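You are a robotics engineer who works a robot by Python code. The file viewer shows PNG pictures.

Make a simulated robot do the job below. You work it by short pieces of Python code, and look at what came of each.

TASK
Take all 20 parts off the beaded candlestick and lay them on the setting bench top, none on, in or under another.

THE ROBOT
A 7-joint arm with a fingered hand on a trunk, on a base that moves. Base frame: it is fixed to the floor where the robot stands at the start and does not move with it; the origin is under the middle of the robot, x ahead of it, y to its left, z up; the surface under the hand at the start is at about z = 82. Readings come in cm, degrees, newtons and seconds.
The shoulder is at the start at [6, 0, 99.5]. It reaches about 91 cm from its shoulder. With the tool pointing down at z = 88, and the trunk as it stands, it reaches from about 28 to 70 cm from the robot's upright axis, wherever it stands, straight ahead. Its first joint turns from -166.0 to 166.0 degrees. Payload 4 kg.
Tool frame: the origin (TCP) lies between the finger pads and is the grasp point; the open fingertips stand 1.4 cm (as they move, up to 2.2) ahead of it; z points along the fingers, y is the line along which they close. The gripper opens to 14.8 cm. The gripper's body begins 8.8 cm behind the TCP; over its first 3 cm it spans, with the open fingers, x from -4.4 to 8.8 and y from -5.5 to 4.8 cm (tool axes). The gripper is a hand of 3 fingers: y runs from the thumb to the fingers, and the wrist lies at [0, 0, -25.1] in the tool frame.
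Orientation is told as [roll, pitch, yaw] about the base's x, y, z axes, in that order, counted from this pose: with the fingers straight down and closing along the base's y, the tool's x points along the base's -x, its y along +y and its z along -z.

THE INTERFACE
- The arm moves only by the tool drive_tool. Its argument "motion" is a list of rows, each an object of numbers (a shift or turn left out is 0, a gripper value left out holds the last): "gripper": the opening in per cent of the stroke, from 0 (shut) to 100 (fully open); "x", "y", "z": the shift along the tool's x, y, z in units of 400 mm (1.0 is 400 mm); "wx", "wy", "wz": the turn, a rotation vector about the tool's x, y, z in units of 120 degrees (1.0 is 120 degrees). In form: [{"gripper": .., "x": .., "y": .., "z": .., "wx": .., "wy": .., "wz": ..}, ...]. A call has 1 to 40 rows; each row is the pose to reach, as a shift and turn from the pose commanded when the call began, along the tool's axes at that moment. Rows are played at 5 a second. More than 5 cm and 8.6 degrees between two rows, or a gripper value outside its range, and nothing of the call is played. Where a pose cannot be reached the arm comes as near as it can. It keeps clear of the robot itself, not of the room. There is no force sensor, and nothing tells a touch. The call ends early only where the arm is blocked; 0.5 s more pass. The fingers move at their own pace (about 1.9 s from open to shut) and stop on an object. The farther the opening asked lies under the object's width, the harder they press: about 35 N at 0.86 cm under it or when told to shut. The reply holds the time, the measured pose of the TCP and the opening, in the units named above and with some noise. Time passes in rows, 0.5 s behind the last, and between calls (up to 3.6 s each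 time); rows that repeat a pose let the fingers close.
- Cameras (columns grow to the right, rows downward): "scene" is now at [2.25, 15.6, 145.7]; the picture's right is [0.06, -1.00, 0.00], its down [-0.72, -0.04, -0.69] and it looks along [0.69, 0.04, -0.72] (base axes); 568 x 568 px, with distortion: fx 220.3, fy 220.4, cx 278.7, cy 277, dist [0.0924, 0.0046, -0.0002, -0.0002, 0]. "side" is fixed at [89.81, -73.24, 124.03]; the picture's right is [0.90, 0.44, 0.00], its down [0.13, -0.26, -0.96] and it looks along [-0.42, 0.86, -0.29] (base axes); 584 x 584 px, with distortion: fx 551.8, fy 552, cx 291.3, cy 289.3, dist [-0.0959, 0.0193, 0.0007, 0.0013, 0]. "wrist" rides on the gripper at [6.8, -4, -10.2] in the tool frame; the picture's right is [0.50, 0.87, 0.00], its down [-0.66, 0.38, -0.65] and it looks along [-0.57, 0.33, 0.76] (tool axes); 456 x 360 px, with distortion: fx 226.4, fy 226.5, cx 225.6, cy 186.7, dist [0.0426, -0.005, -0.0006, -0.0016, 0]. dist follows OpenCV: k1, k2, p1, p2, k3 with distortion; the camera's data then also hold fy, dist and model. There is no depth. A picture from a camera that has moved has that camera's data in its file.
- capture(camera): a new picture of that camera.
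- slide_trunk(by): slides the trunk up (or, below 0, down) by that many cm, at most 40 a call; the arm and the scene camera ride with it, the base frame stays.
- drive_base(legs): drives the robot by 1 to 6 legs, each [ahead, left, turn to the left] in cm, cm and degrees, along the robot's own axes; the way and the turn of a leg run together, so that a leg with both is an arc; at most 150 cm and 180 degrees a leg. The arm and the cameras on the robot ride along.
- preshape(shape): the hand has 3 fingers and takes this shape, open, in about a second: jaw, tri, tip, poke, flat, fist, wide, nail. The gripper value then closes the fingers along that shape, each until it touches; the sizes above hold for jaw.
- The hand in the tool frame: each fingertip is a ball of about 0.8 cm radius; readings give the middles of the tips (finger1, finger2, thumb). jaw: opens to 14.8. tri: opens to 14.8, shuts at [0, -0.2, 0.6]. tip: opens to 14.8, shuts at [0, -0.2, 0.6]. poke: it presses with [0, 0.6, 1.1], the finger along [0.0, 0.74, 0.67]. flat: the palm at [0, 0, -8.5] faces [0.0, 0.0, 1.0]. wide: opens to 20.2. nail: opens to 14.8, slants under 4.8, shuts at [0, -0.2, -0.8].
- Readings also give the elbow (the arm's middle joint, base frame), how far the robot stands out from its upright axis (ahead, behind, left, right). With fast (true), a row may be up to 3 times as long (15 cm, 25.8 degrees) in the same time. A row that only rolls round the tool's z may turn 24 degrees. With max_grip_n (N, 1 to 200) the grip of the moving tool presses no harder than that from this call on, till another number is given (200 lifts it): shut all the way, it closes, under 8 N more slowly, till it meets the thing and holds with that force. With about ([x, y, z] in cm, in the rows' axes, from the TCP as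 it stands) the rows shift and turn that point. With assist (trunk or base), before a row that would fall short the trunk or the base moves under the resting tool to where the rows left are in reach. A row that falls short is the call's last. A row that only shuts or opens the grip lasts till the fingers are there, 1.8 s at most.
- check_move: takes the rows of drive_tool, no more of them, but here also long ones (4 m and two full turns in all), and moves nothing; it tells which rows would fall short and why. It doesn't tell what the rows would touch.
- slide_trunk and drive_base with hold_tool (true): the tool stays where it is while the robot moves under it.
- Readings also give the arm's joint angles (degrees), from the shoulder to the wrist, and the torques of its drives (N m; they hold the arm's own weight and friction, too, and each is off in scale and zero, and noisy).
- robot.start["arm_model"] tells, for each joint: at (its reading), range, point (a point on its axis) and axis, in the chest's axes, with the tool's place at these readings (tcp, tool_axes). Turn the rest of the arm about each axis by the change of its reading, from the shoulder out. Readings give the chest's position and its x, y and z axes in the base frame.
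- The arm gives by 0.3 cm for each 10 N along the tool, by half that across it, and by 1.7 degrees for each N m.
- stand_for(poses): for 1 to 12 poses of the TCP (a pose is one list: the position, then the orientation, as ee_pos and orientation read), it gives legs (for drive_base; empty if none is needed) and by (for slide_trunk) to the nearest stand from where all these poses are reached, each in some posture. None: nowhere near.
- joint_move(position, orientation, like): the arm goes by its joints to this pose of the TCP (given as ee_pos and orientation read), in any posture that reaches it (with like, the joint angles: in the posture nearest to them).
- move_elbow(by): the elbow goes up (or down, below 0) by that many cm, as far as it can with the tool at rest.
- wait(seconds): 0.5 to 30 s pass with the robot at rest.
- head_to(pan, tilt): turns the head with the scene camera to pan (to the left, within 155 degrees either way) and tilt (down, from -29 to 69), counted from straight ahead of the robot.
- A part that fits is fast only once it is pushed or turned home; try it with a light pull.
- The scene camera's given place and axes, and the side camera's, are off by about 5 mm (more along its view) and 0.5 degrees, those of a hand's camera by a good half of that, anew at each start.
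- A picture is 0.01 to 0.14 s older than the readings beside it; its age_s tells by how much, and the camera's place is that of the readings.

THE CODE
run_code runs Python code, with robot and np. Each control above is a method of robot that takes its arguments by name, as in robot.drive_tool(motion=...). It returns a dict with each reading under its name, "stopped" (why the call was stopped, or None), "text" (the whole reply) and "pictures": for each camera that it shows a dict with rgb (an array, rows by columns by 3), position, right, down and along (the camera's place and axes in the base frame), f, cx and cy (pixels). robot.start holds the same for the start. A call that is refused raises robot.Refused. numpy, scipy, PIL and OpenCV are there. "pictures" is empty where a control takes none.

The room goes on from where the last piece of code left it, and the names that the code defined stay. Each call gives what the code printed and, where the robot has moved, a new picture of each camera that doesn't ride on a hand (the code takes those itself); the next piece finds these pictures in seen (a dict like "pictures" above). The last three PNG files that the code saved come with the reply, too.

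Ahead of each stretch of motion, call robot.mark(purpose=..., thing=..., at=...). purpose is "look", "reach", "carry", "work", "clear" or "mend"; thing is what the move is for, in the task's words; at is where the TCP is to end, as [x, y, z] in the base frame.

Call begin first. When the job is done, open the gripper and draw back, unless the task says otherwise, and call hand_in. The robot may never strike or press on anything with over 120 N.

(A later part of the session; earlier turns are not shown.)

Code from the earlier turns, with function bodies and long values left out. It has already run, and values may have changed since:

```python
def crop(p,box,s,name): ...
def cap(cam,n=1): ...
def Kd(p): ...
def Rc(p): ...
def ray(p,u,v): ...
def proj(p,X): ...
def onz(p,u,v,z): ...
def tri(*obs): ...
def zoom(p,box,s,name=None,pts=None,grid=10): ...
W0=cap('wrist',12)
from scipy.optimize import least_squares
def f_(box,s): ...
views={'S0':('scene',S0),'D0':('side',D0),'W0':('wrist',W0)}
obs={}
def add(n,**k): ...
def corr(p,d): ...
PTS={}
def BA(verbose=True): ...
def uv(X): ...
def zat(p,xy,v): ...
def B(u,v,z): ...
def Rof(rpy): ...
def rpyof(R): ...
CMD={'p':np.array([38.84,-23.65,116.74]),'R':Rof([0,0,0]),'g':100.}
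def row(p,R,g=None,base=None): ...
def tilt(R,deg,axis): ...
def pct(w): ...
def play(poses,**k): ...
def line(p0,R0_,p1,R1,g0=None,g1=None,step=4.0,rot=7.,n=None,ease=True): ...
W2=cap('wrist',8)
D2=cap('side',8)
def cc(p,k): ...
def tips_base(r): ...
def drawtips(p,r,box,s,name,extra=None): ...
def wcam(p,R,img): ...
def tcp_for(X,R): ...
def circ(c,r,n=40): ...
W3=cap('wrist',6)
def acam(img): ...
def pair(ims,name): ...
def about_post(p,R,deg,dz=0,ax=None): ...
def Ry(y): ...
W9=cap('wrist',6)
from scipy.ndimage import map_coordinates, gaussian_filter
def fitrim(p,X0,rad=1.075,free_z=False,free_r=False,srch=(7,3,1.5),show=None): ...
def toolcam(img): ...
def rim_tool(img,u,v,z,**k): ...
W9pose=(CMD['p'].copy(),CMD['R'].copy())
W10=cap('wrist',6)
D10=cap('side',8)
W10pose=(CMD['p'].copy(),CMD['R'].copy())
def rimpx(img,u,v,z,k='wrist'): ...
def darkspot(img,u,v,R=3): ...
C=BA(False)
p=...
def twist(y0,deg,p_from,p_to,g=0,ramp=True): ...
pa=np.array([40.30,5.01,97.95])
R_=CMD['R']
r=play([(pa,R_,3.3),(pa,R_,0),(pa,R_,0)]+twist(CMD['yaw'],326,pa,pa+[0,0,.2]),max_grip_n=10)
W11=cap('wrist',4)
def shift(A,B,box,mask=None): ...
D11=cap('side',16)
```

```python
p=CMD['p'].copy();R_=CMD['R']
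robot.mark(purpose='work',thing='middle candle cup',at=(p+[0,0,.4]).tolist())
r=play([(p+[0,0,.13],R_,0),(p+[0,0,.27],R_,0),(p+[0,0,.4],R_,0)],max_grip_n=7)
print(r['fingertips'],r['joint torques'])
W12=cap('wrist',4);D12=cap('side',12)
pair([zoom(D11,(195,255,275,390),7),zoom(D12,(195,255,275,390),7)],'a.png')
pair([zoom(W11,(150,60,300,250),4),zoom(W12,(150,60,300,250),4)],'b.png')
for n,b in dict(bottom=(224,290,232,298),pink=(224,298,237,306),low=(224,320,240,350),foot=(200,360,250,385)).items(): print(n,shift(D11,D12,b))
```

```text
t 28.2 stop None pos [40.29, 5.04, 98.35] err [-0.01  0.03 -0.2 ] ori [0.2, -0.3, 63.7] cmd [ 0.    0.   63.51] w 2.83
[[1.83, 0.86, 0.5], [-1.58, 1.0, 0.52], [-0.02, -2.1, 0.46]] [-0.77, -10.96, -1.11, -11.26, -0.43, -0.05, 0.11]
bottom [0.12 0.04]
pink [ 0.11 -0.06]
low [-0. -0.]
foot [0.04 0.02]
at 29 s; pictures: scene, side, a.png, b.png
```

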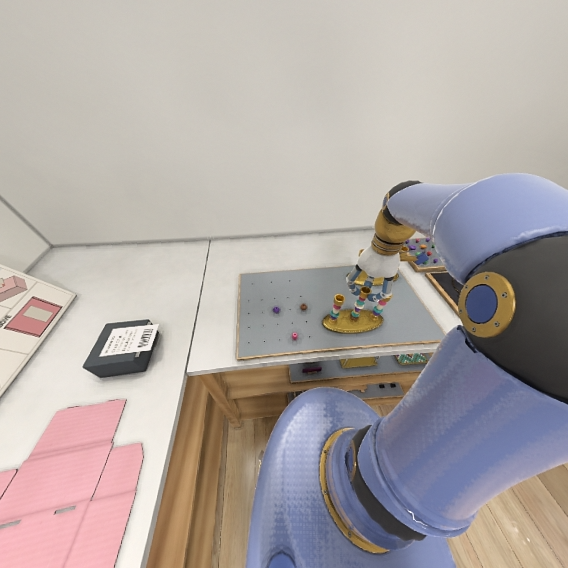

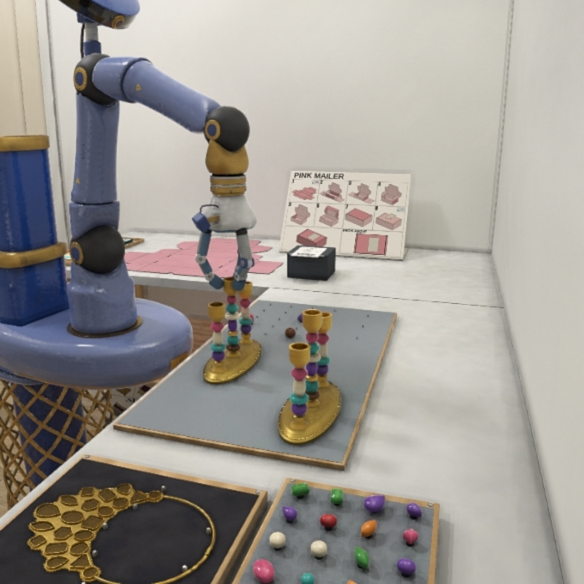

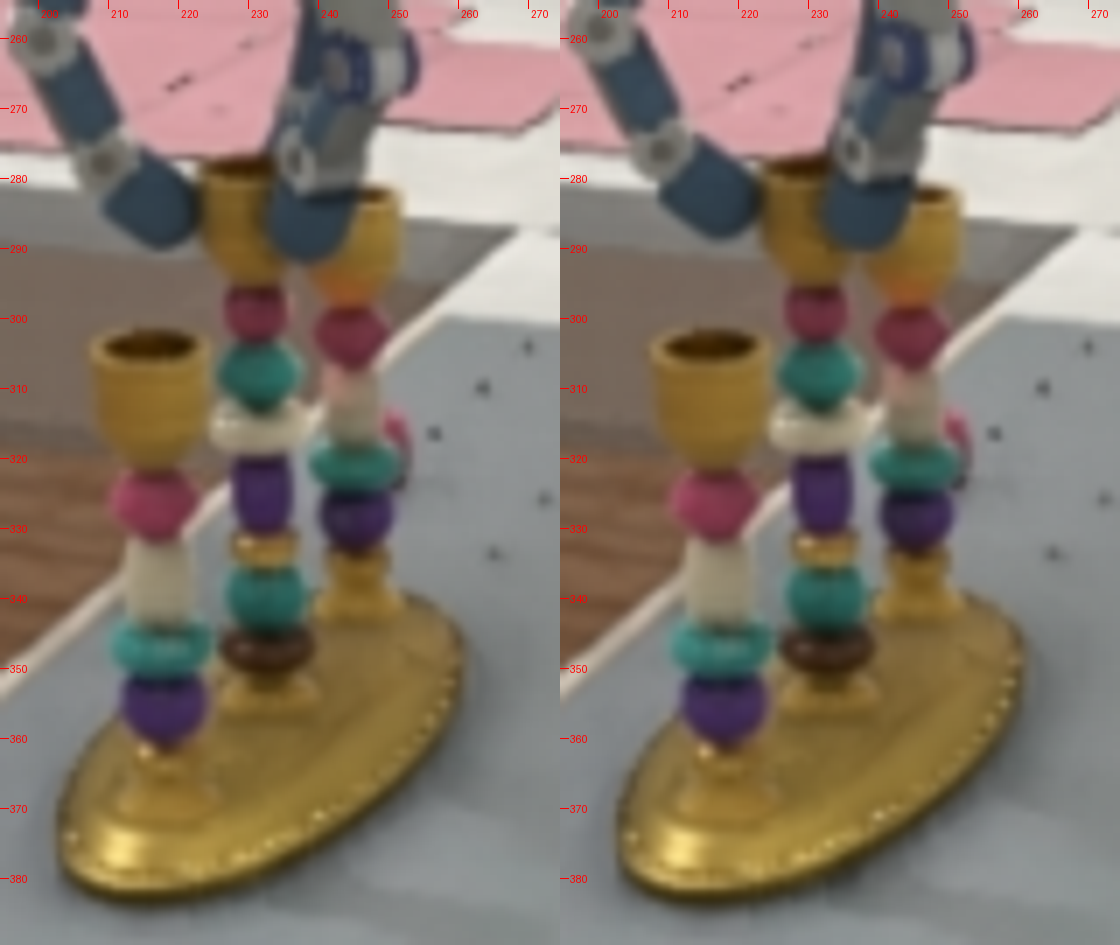

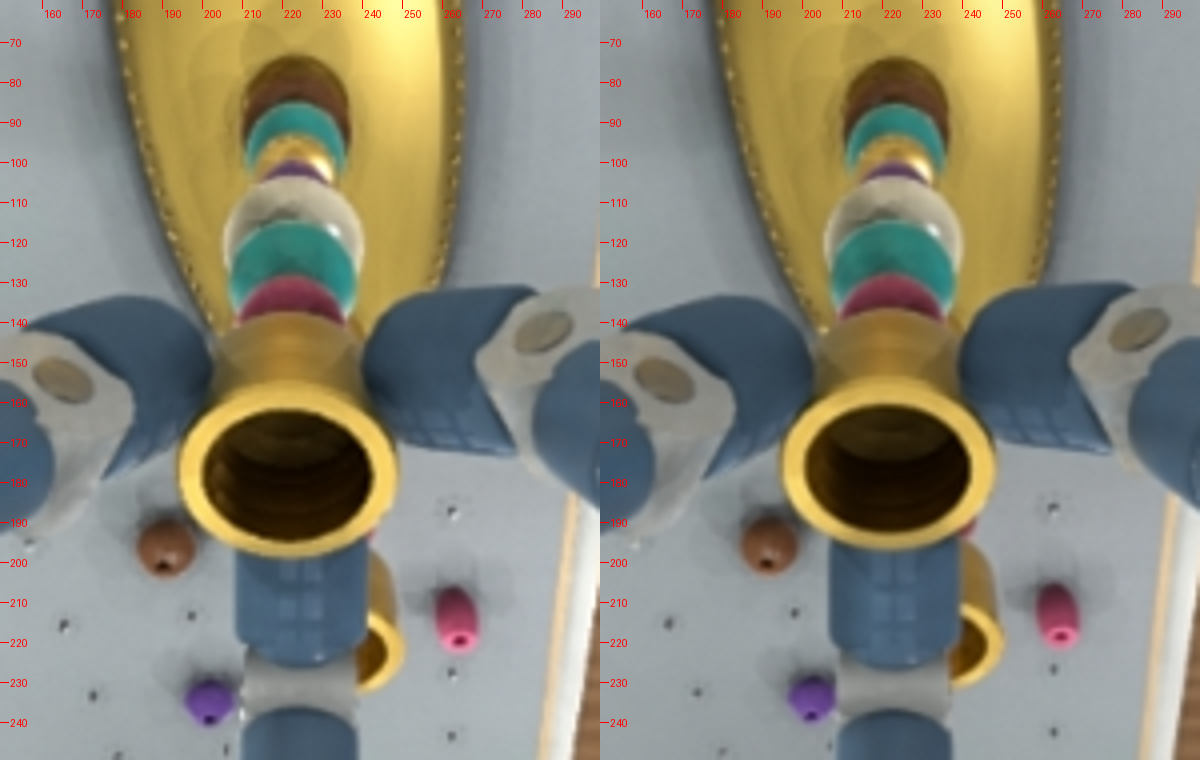

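```python
robot.mark(purpose='reach',thing='middle candle cup',at=[40.3,4.95,97.95])
pa=np.array([40.28,5.0,98.0])
r=play([(CMD['p']-[0,0,.2],CMD['R'],4.2)]+twist(CMD['yaw'],-326,CMD['p']-[0,0,.2],pa,g=4.2));CMD['yaw']-=326
print(r['fingertips'],r['joint torques'],r['joint angles'])
W13=cap('wrist',6);D13=cap('side',16)
for n,b in dict(rim=(222,274,240,283),body=(222,283,239,292),bottom=(224,290,238,298),pink=(224,298,237,306),low=(224,320,240,350),foot=(200,360,250,385)).items(): print(n,shift(D10,D13,b))
for n,b in dict(rim=(195,155,250,200),beads=(205,100,242,138),low=(208,74,240,100)).items(): print(n,shift(W10,W13,b))
pair([zoom(D10,(215,270,250,315),12),zoom(D13,(215,270,250,315),12)],'a.png')
pair([zoom(W10,(150,60,300,250),4),zoom(W13,(150,60,300,250),4)],'b.png')
```

```text
t 32.9 stop None pos [40.22, 4.98, 98.12] err [-0.06 -0.02  0.12] ori [0.0, -0.2, 97.1] cmd [ 0.    0.   97.51] w 4.1
[[2.61, 1.34, 0.58], [-2.46, 1.59, 0.59], [-0.06, -2.79, 0.65]] [-0.05, -8.03, -1.11, -8.27, -0.08, 0.31, 0.07] [1.6, 2.8, -6.5, 111.1, 0.5, 66.1, 164.5]
rim [-0.25 -0.36]
body [-0.06 -0.09]
bottom [ 0.08 -0.28]
pink [-0.14 -0.26]
low [-0.01 -0.03]
foot [0.09 0.03]
rim [-1.09  0.14]
beads [-0.94 -0.39]
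low [-0.81 -0.57]
at 33 s; pictures: scene, side, a.png, b.png
```

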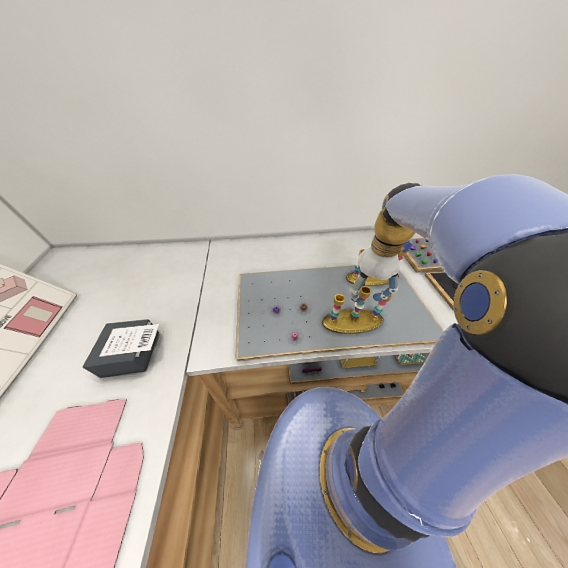

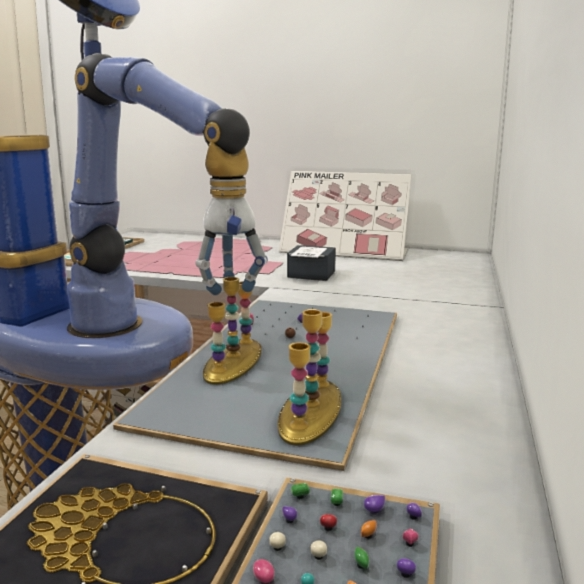

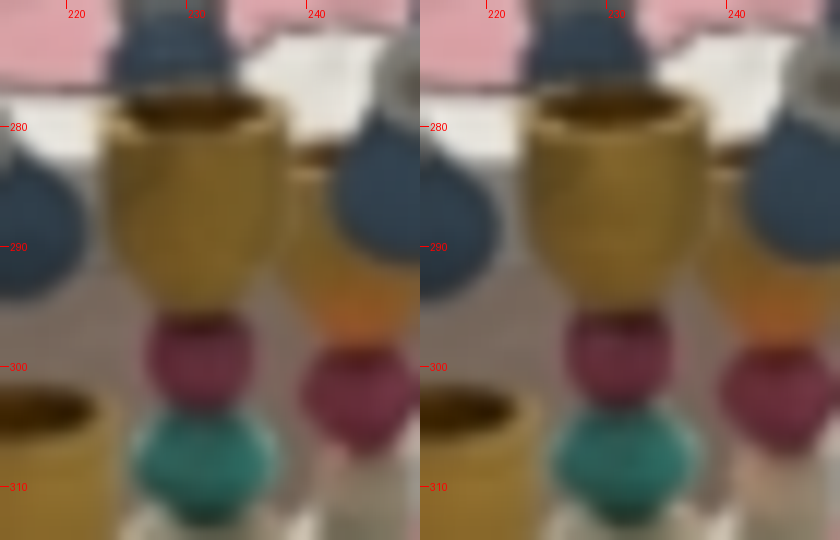

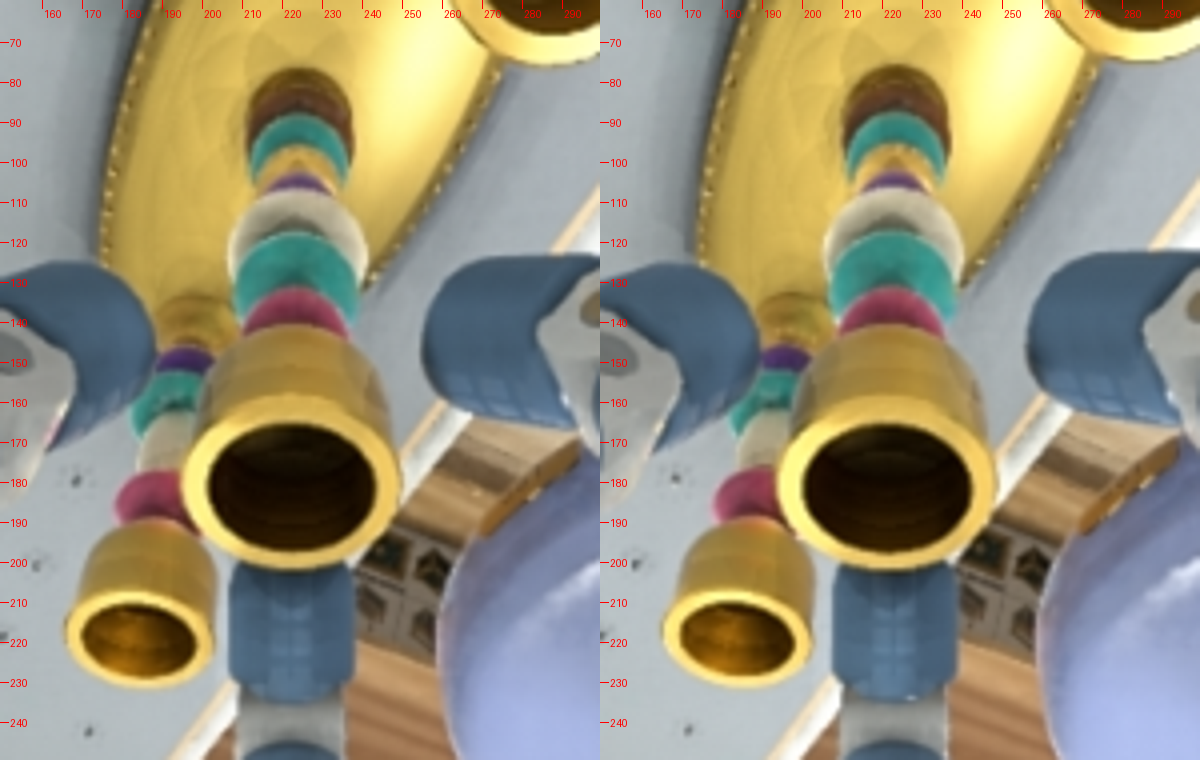

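```python
pa=np.array([40.30,5.01,97.95])
robot.mark(purpose='work',thing='middle candle cup',at=[40.3,4.95,98.25])
R_=CMD['R']
r=play([(pa,R_,3.2),(pa,R_,0)]+twist(CMD['yaw'],330,pa,pa+[0,0,.33]),max_grip_n=8);CMD['yaw']+=330
print(r['fingertips'],r['joint torques'],r['joint angles'])
W14=cap('wrist',4);D14=cap('side',16)
for n,b in dict(bottom=(224,290,232,298),pink=(224,298,237,306),low=(224,320,240,350),foot=(200,360,250,385)).items(): print(n,shift(D11,D14,b))
pair([zoom(D11,(195,255,275,390),7),zoom(D14,(195,255,275,390),7)],'a.png')
pair([zoom(W11,(150,60,300,250),4),zoom(W14,(150,60,300,250),4)],'b.png')
```

```text
t 38.1 stop None pos [40.27, 4.95, 98.08] err [-0.03 -0.06 -0.2 ] ori [0.2, 0.2, 67.7] cmd [ 0.    0.   67.51] w 2.67
[[1.77, 0.93, 0.52], [-1.74, 0.88, 0.5], [-0.01, -2.04, 0.49]] [-0.47, -10.18, -0.56, -11.13, 0.03, 0.07, 0.1] [9.8, 2.9, 2.2, 110.9, -0.1, 66.5, -165.2]
bottom [ 0.14 -0.22]
pink [ 0.09 -0.06]
low [ 0.01 -0.03]
foot [0.02 0.01]
at 38 s; pictures: scene, side, a.png, b.png
```

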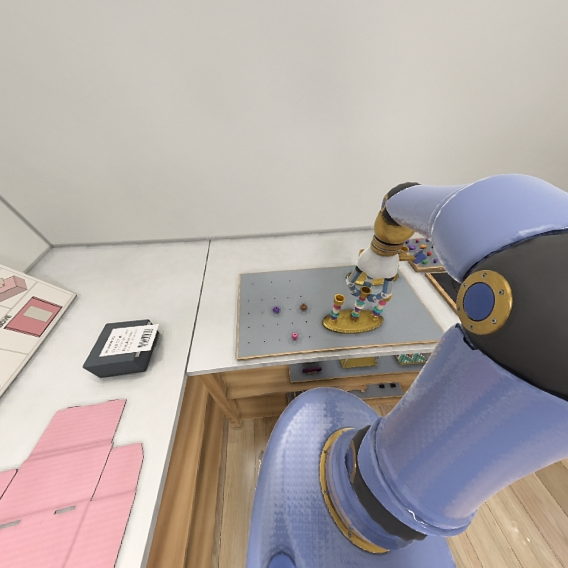

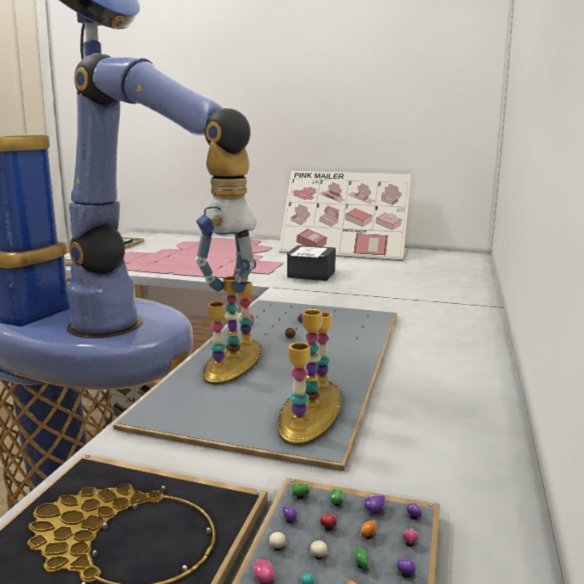

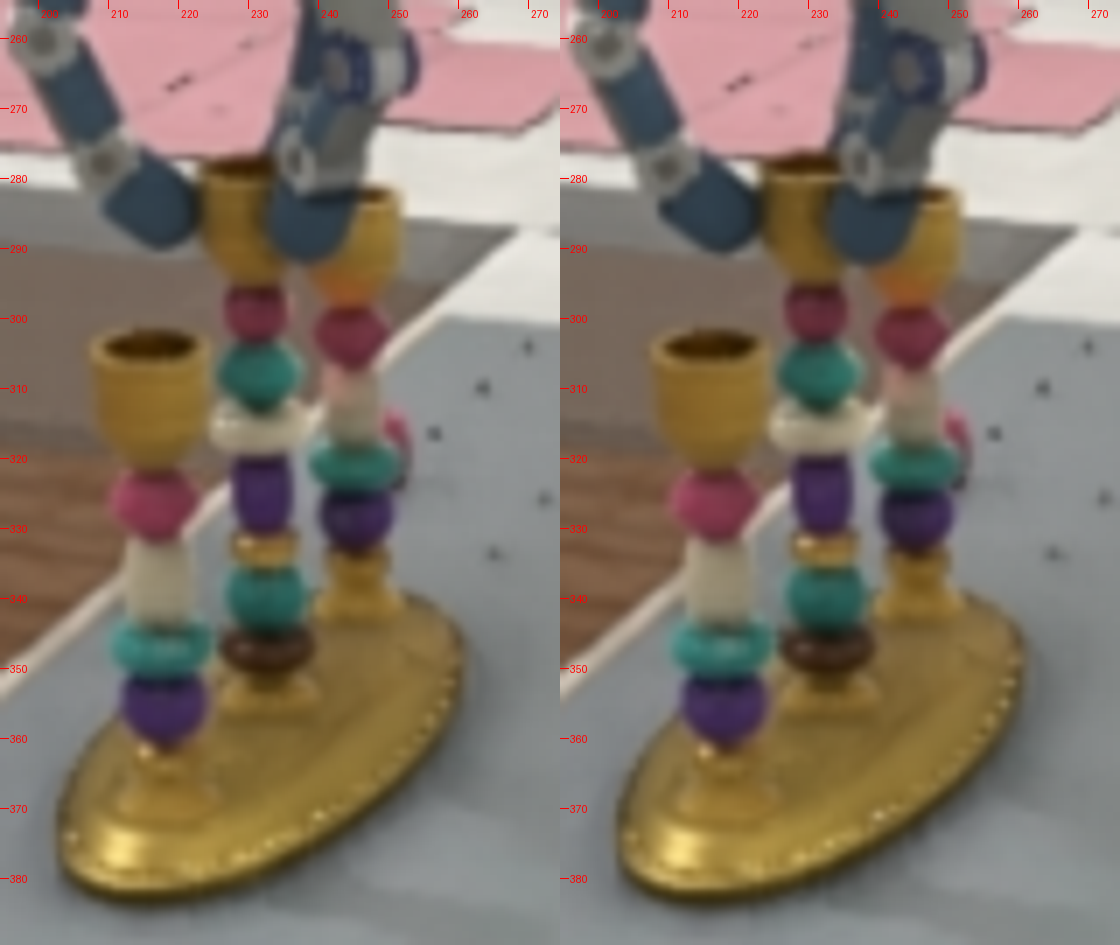

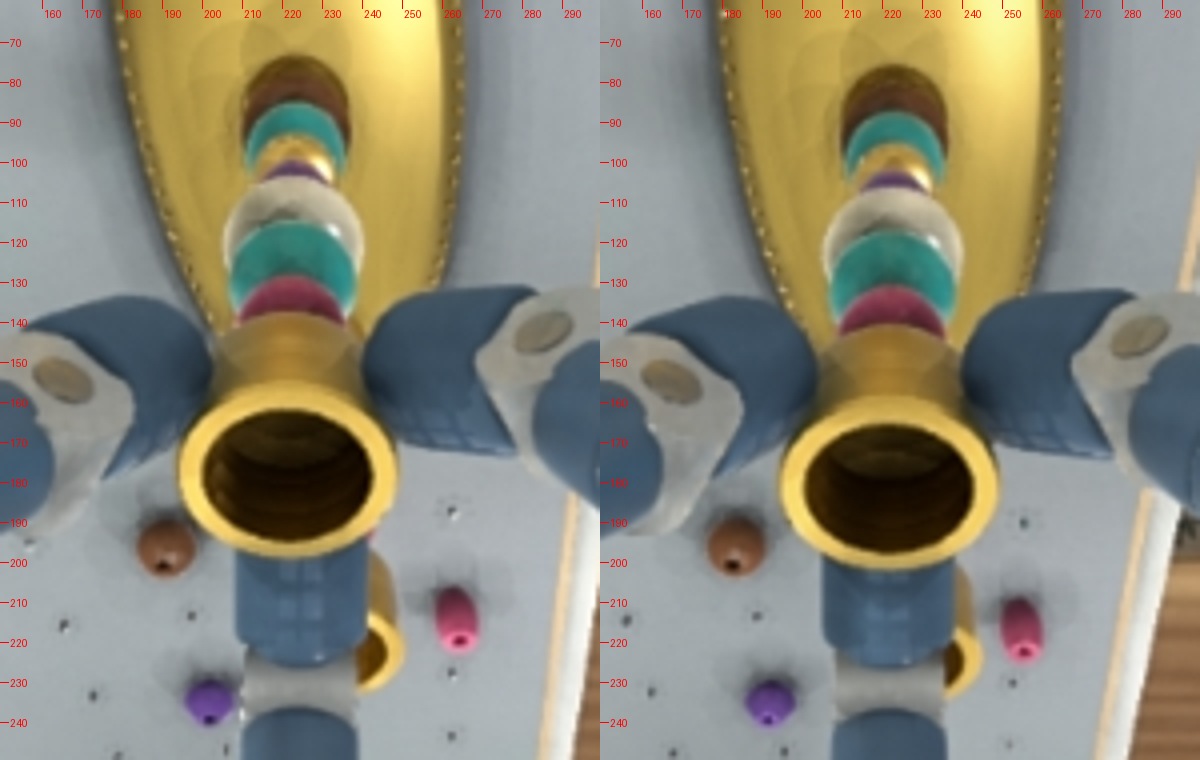

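```python
def stroke(pa,thing,rise=.3,grip=8,deg=330):
    robot.mark(purpose='reach',thing=thing,at=pa.tolist())
    pr=np.array([*CMD['p'][:2],min(CMD['p'][2],pa[2]+.1)])
    play([(pr,CMD['R'],4.0)]+twist(CMD['yaw'],-deg,pr,pa,g=4.0));CMD['yaw']-=deg
    robot.mark(purpose='work',thing=thing,at=(pa+[0,0,rise]).tolist());R_=CMD['R']
    r=play([(pa,R_,3.2),(pa,R_,0)]+twist(CMD['yaw'],deg,pa,pa+[0,0,rise]),max_grip_n=grip);CMD['yaw']+=deg
    print(r['fingertips'],r['joint torques']);return r
pa=np.array([40.30,5.01,98.02])
r=stroke(pa,'middle candle cup')
W15=cap('wrist',4);D15=cap('side',16)
for n,b in dict(bottom=(224,290,232,298),pink=(224,298,237,306),low=(224,320,240,350),foot=(200,360,250,385)).items(): print(n,shift(D14,D15,b))
pair([zoom(D14,(195,255,275,390),7),zoom(D15,(195,255,275,390),7)],'a.png')
pair([zoom(W14,(150,60,300,250),4),zoom(W15,(150,60,300,250),4)],'b.png')
```

```text
t 41.9 stop None pos [40.17, 5.0, 98.09] err [-0.13 -0.01  0.07] ori [0.2, -0.2, 97.2] cmd [ 0.    0.   97.51] w 4.12
t 46.6 stop None pos [40.27, 5.04, 98.18] err [-0.03  0.03 -0.14] ori [-0.1, -0.1, 67.5] cmd [ 0.    0.   67.51] w 2.84
[[1.57, 1.06, 0.57], [-1.64, 1.0, 0.56], [0.01, -1.98, 0.5]] [0.41, -10.25, -1.68, -10.47, -0.98, 0.04, 0.08]
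bottom [ 0.17 -0.35]
pink [-0.02  0.  ]
low [-0.02  0.01]
foot [0.02 0.01]
at 47 s; pictures: scene, side, a.png, b.png
```

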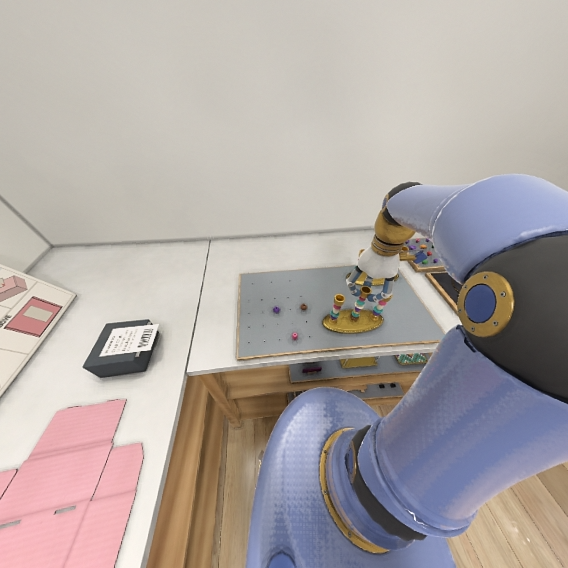

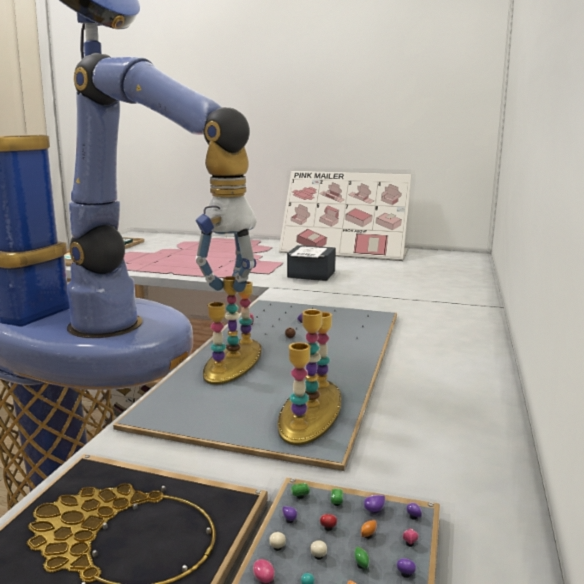

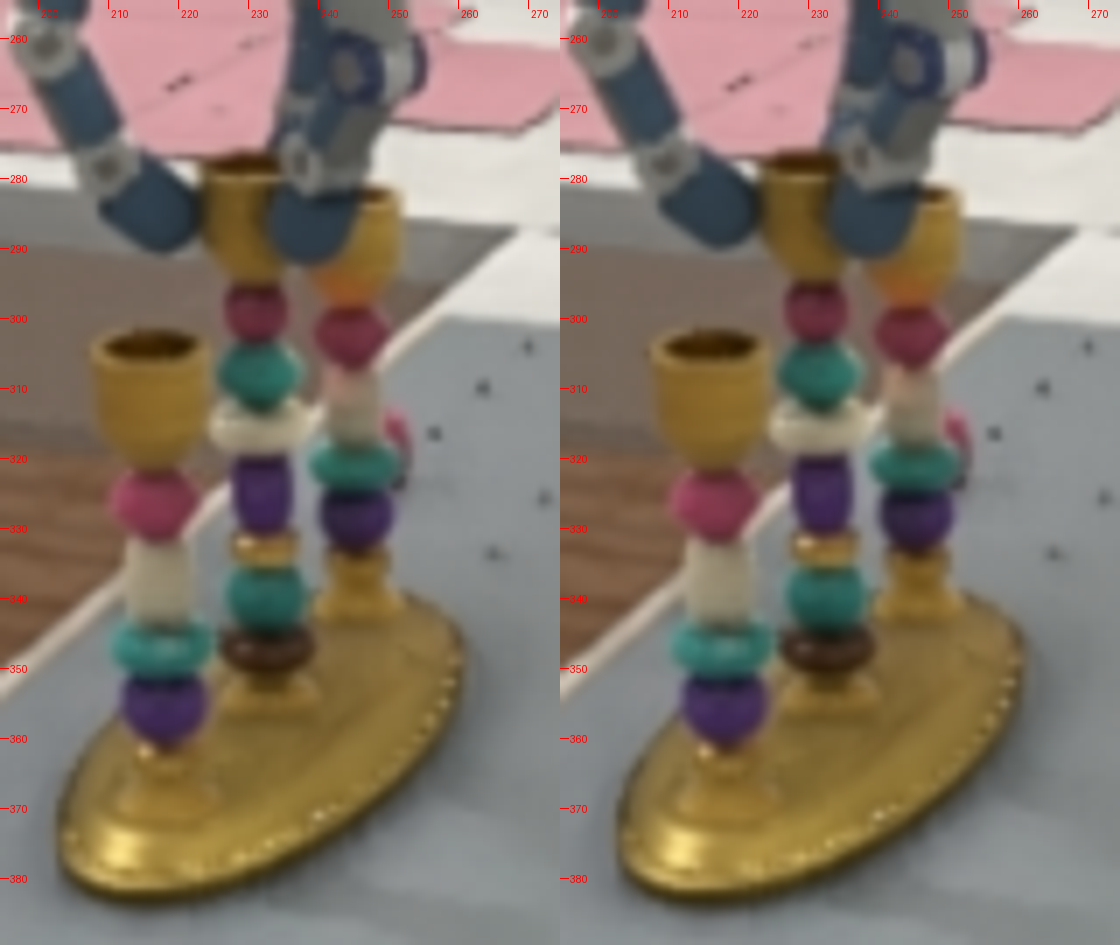

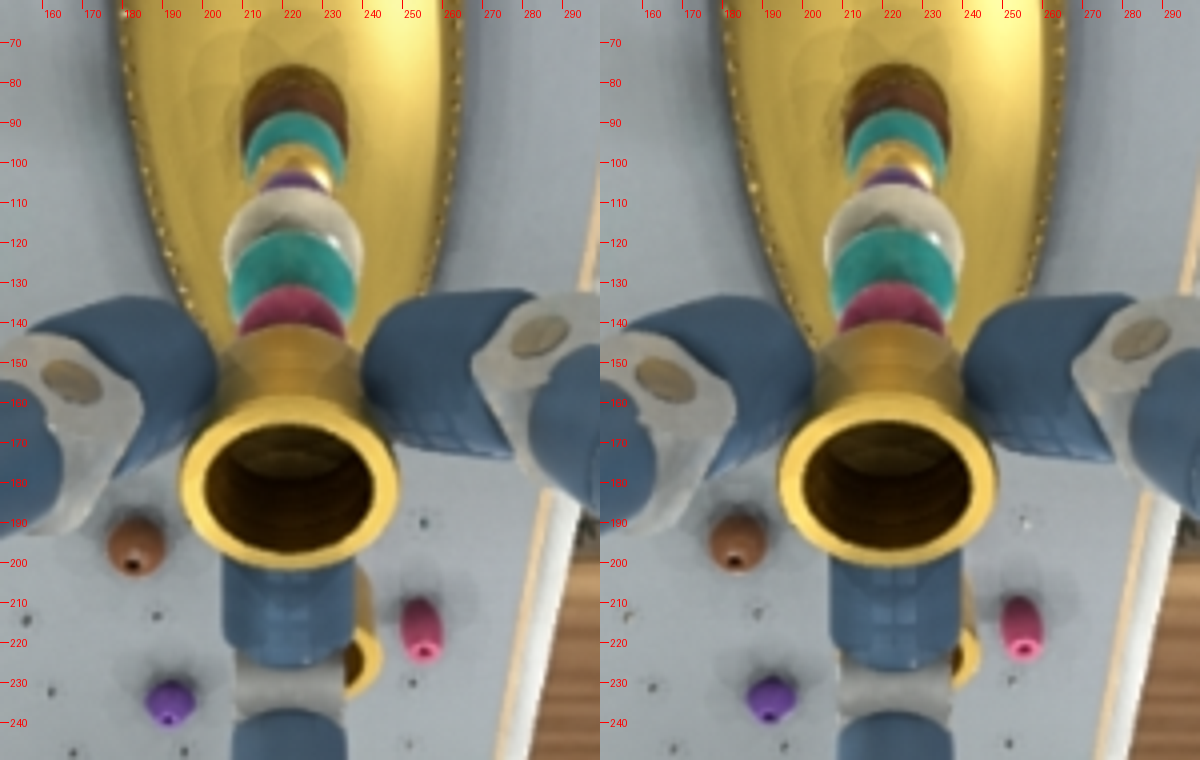

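```python
pa=np.array([40.30,5.01,98.08])
r=stroke(pa,'middle candle cup')
W16=cap('wrist',4);D16=cap('side',16)
for n,b in dict(bottom=(224,290,232,298),pink=(224,298,237,306),low=(224,320,240,350),foot=(200,360,250,385)).items(): print(n,shift(D15,D16,b))
pair([zoom(D15,(195,255,275,390),7),zoom(D16,(195,255,275,390),7)],'a.png')
```

```text
t 50.7 stop None pos [40.35, 5.02, 98.15] err [0.05 0.01 0.07] ori [0.1, 0.2, 97.1] cmd [ 0.    0.   97.51] w 3.98
t 55.8 stop None pos [40.4, 5.0, 98.18] err [ 0.1  -0.01 -0.2 ] ori [0.3, 0.1, 67.6] cmd [ 0.    0.   67.51] w 2.61
[[1.73, 1.0, 0.57], [-1.72, 1.03, 0.49], [-0.02, -1.92, 0.57]] [-0.6, -10.73, -0.82, -10.3, -0.1, 0.16, 0.06]
bottom [ 0.12 -0.09]
pink [ 0. -0.]
low [ 0.02 -0.01]
foot [ 0.02 -0.  ]
at 56 s; pictures: scene, side, a.png
```

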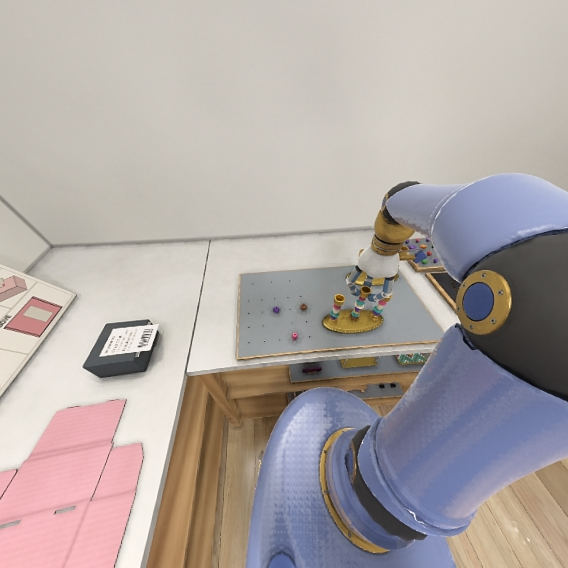

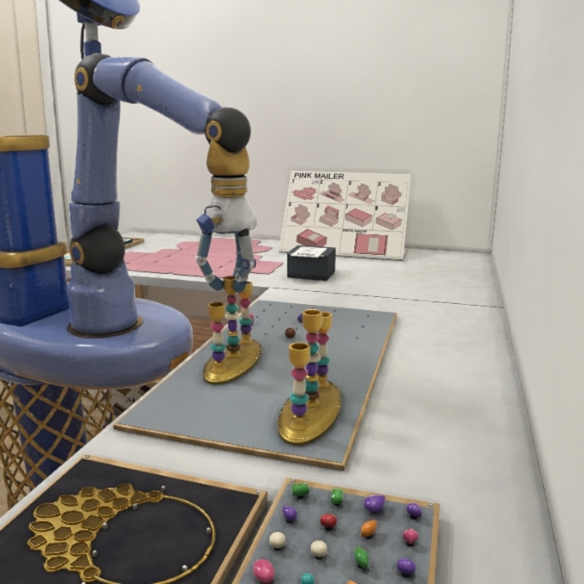

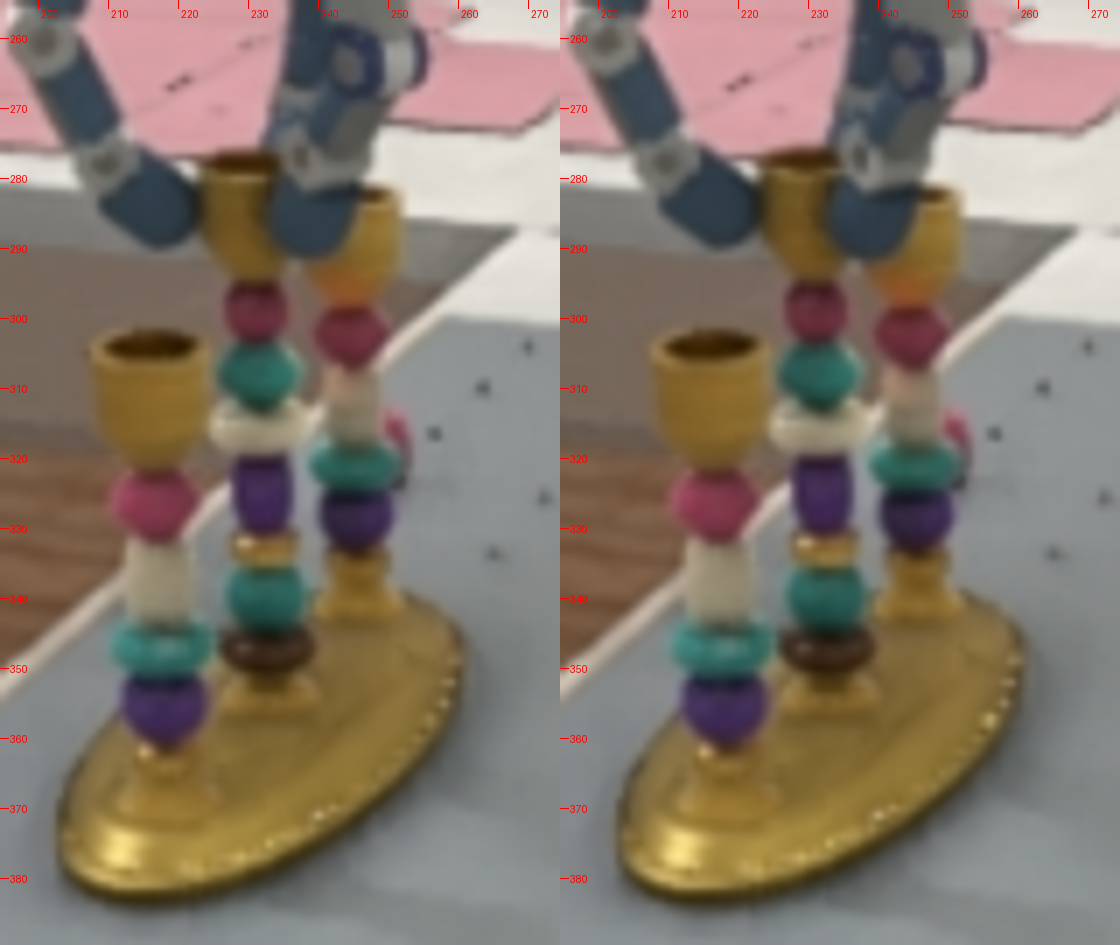

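```python
def rewind(pa,thing,deg=330):
    robot.mark(purpose='reach',thing=thing,at=pa.tolist())
    pr=np.array([*CMD['p'][:2],min(CMD['p'][2],pa[2]+.1)])
    r=play([(pr,CMD['R'],4.0)]+twist(CMD['yaw'],-deg,pr,pa,g=4.0));CMD['yaw']-=deg;return r
def unscrew(pa,thing,rise=.3,grip=8,deg=330):
    robot.mark(purpose='work',thing=thing,at=(pa+[0,0,rise]).tolist());R_=CMD['R']
    r=play([(pa,R_,3.2),(pa,R_,0)]+twist(CMD['yaw'],deg,pa,pa+[0,0,rise]),max_grip_n=grip);CMD['yaw']+=deg
    print(r['fingertips'],r['joint torques']);return r
pa=np.array([40.30,5.01,98.12])
rewind(pa,'middle candle cup')
W17=cap('wrist',6);D17=cap('side',16)
for n,b in dict(rim=(222,274,240,283),bottom=(224,290,238,298),low=(224,320,240,350)).items(): print(n,shift(D13,D17,b))
for n,b in dict(rim=(195,155,250,200),beads=(205,100,242,138),low=(208,74,240,100)).items(): print(n,shift(W13,W17,b))
pair([zoom(D13,(215,270,250,315),12),zoom(D17,(215,270,250,315),12)],'a.png')
pair([zoom(W13,(150,60,300,250),4),zoom(W17,(150,60,300,250),4)],'b.png')
```

```text
t 59.7 stop None pos [40.35, 4.97, 98.2] err [ 0.05 -0.04  0.08] ori [0.0, 0.1, 97.1] cmd [ 0.    0.   97.51] w 4.09
rim [ 0.15 -0.88]
bottom [-0.03 -0.71]
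low [0.02 0.01]
rim [0.34 2.12]
beads [0.06 0.43]
low [-0.09  0.55]
at 60 s; pictures: scene, side, a.png, b.png
```

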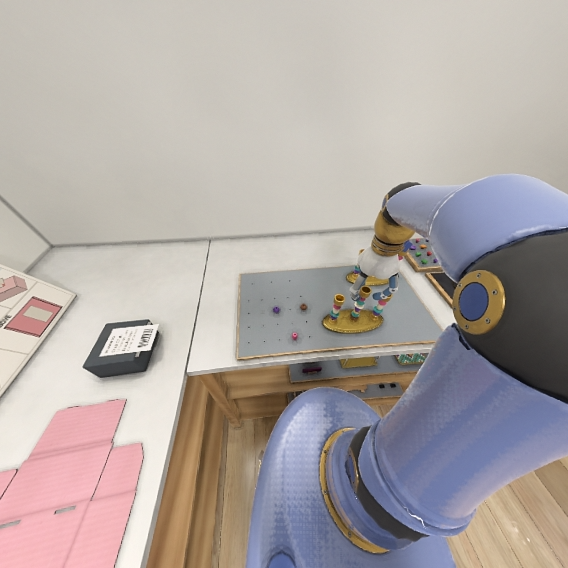

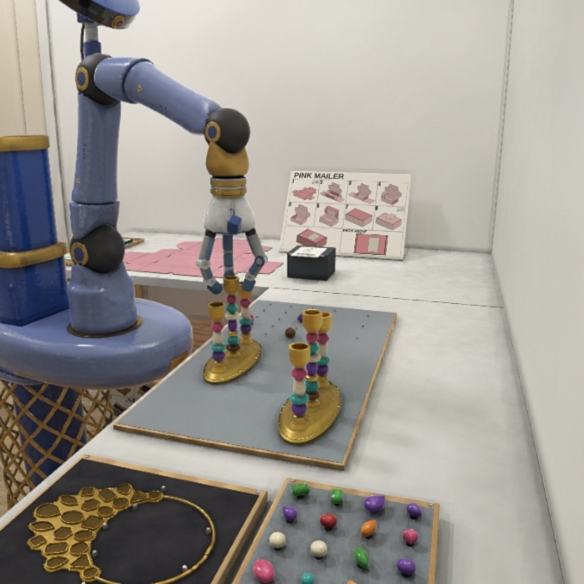

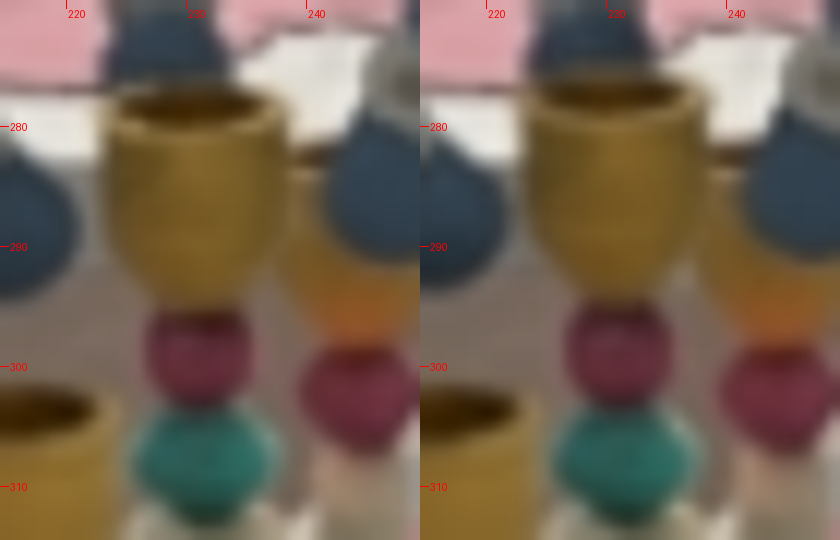

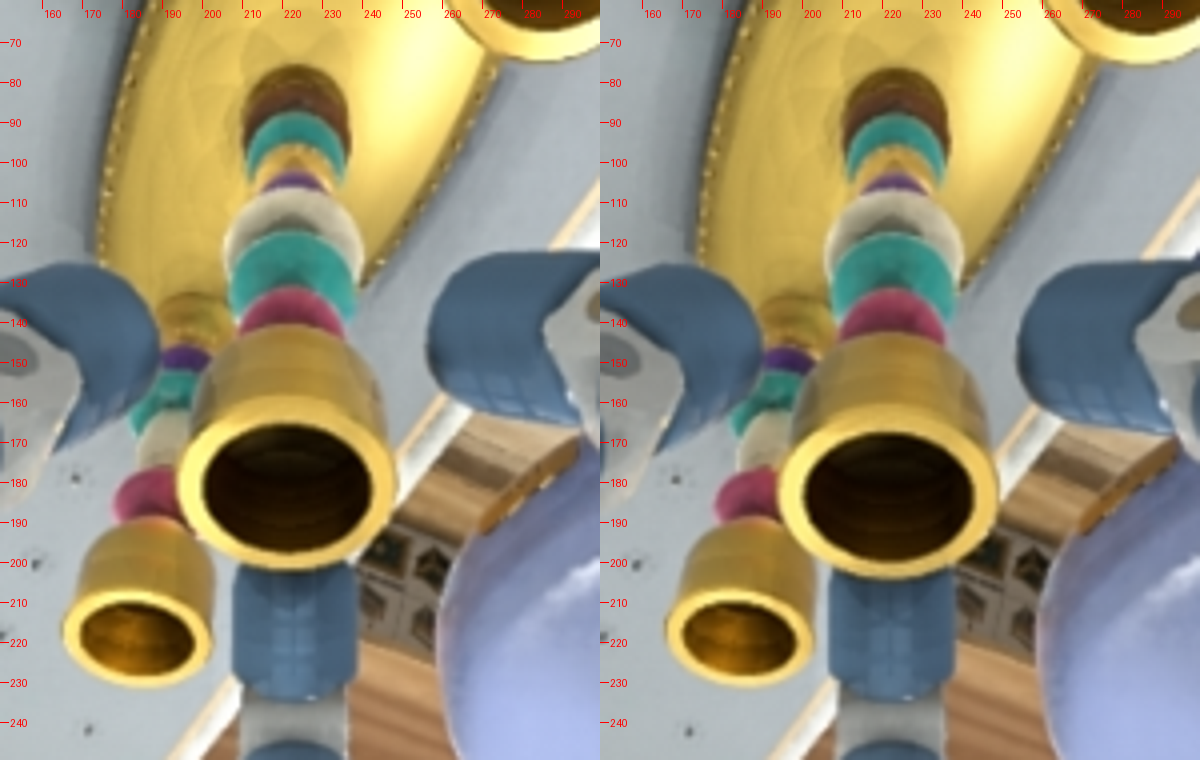

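```python
Dprev=D16
for k in range(3):
    if k: pa=pa+[0,0,.047];rewind(pa,'middle candle cup')
    r=unscrew(pa,'middle candle cup')
    Dn=cap('side',10);s=shift(Dprev,Dn,(224,290,232,298));print('stroke',5+k,s,shift(Dprev,Dn,(200,360,250,385)))
    tq=r['joint torques']
    if tq[1]+tq[3]>-19 or s[1]<-.7: break
    Dprev=Dn
W18=cap('wrist',4)
pair([zoom(D16,(195,255,275,390),7),zoom(Dn,(195,255,275,390),7)],'a.png')
pair([zoom(W16,(150,60,300,250),4),zoom(W18,(150,60,300,250),4)],'b.png')
```

```text
t 64.7 stop None pos [40.38, 5.01, 98.43] err [0.08 0.   0.01] ori [0.2, 0.1, 67.8] cmd [ 0.    0.   67.51] w 2.68
[[1.54, 0.96, 0.59], [-1.7, 0.92, 0.51], [0.05, -2.02, 0.46]] [-0.5, -8.46, -0.7, -8.69, -0.02, 0.32, 0.15]
stroke 5 [ 0.8  -1.03] [ 0.   -0.01]
at 65 s; pictures: scene, side, a.png, b.png
```

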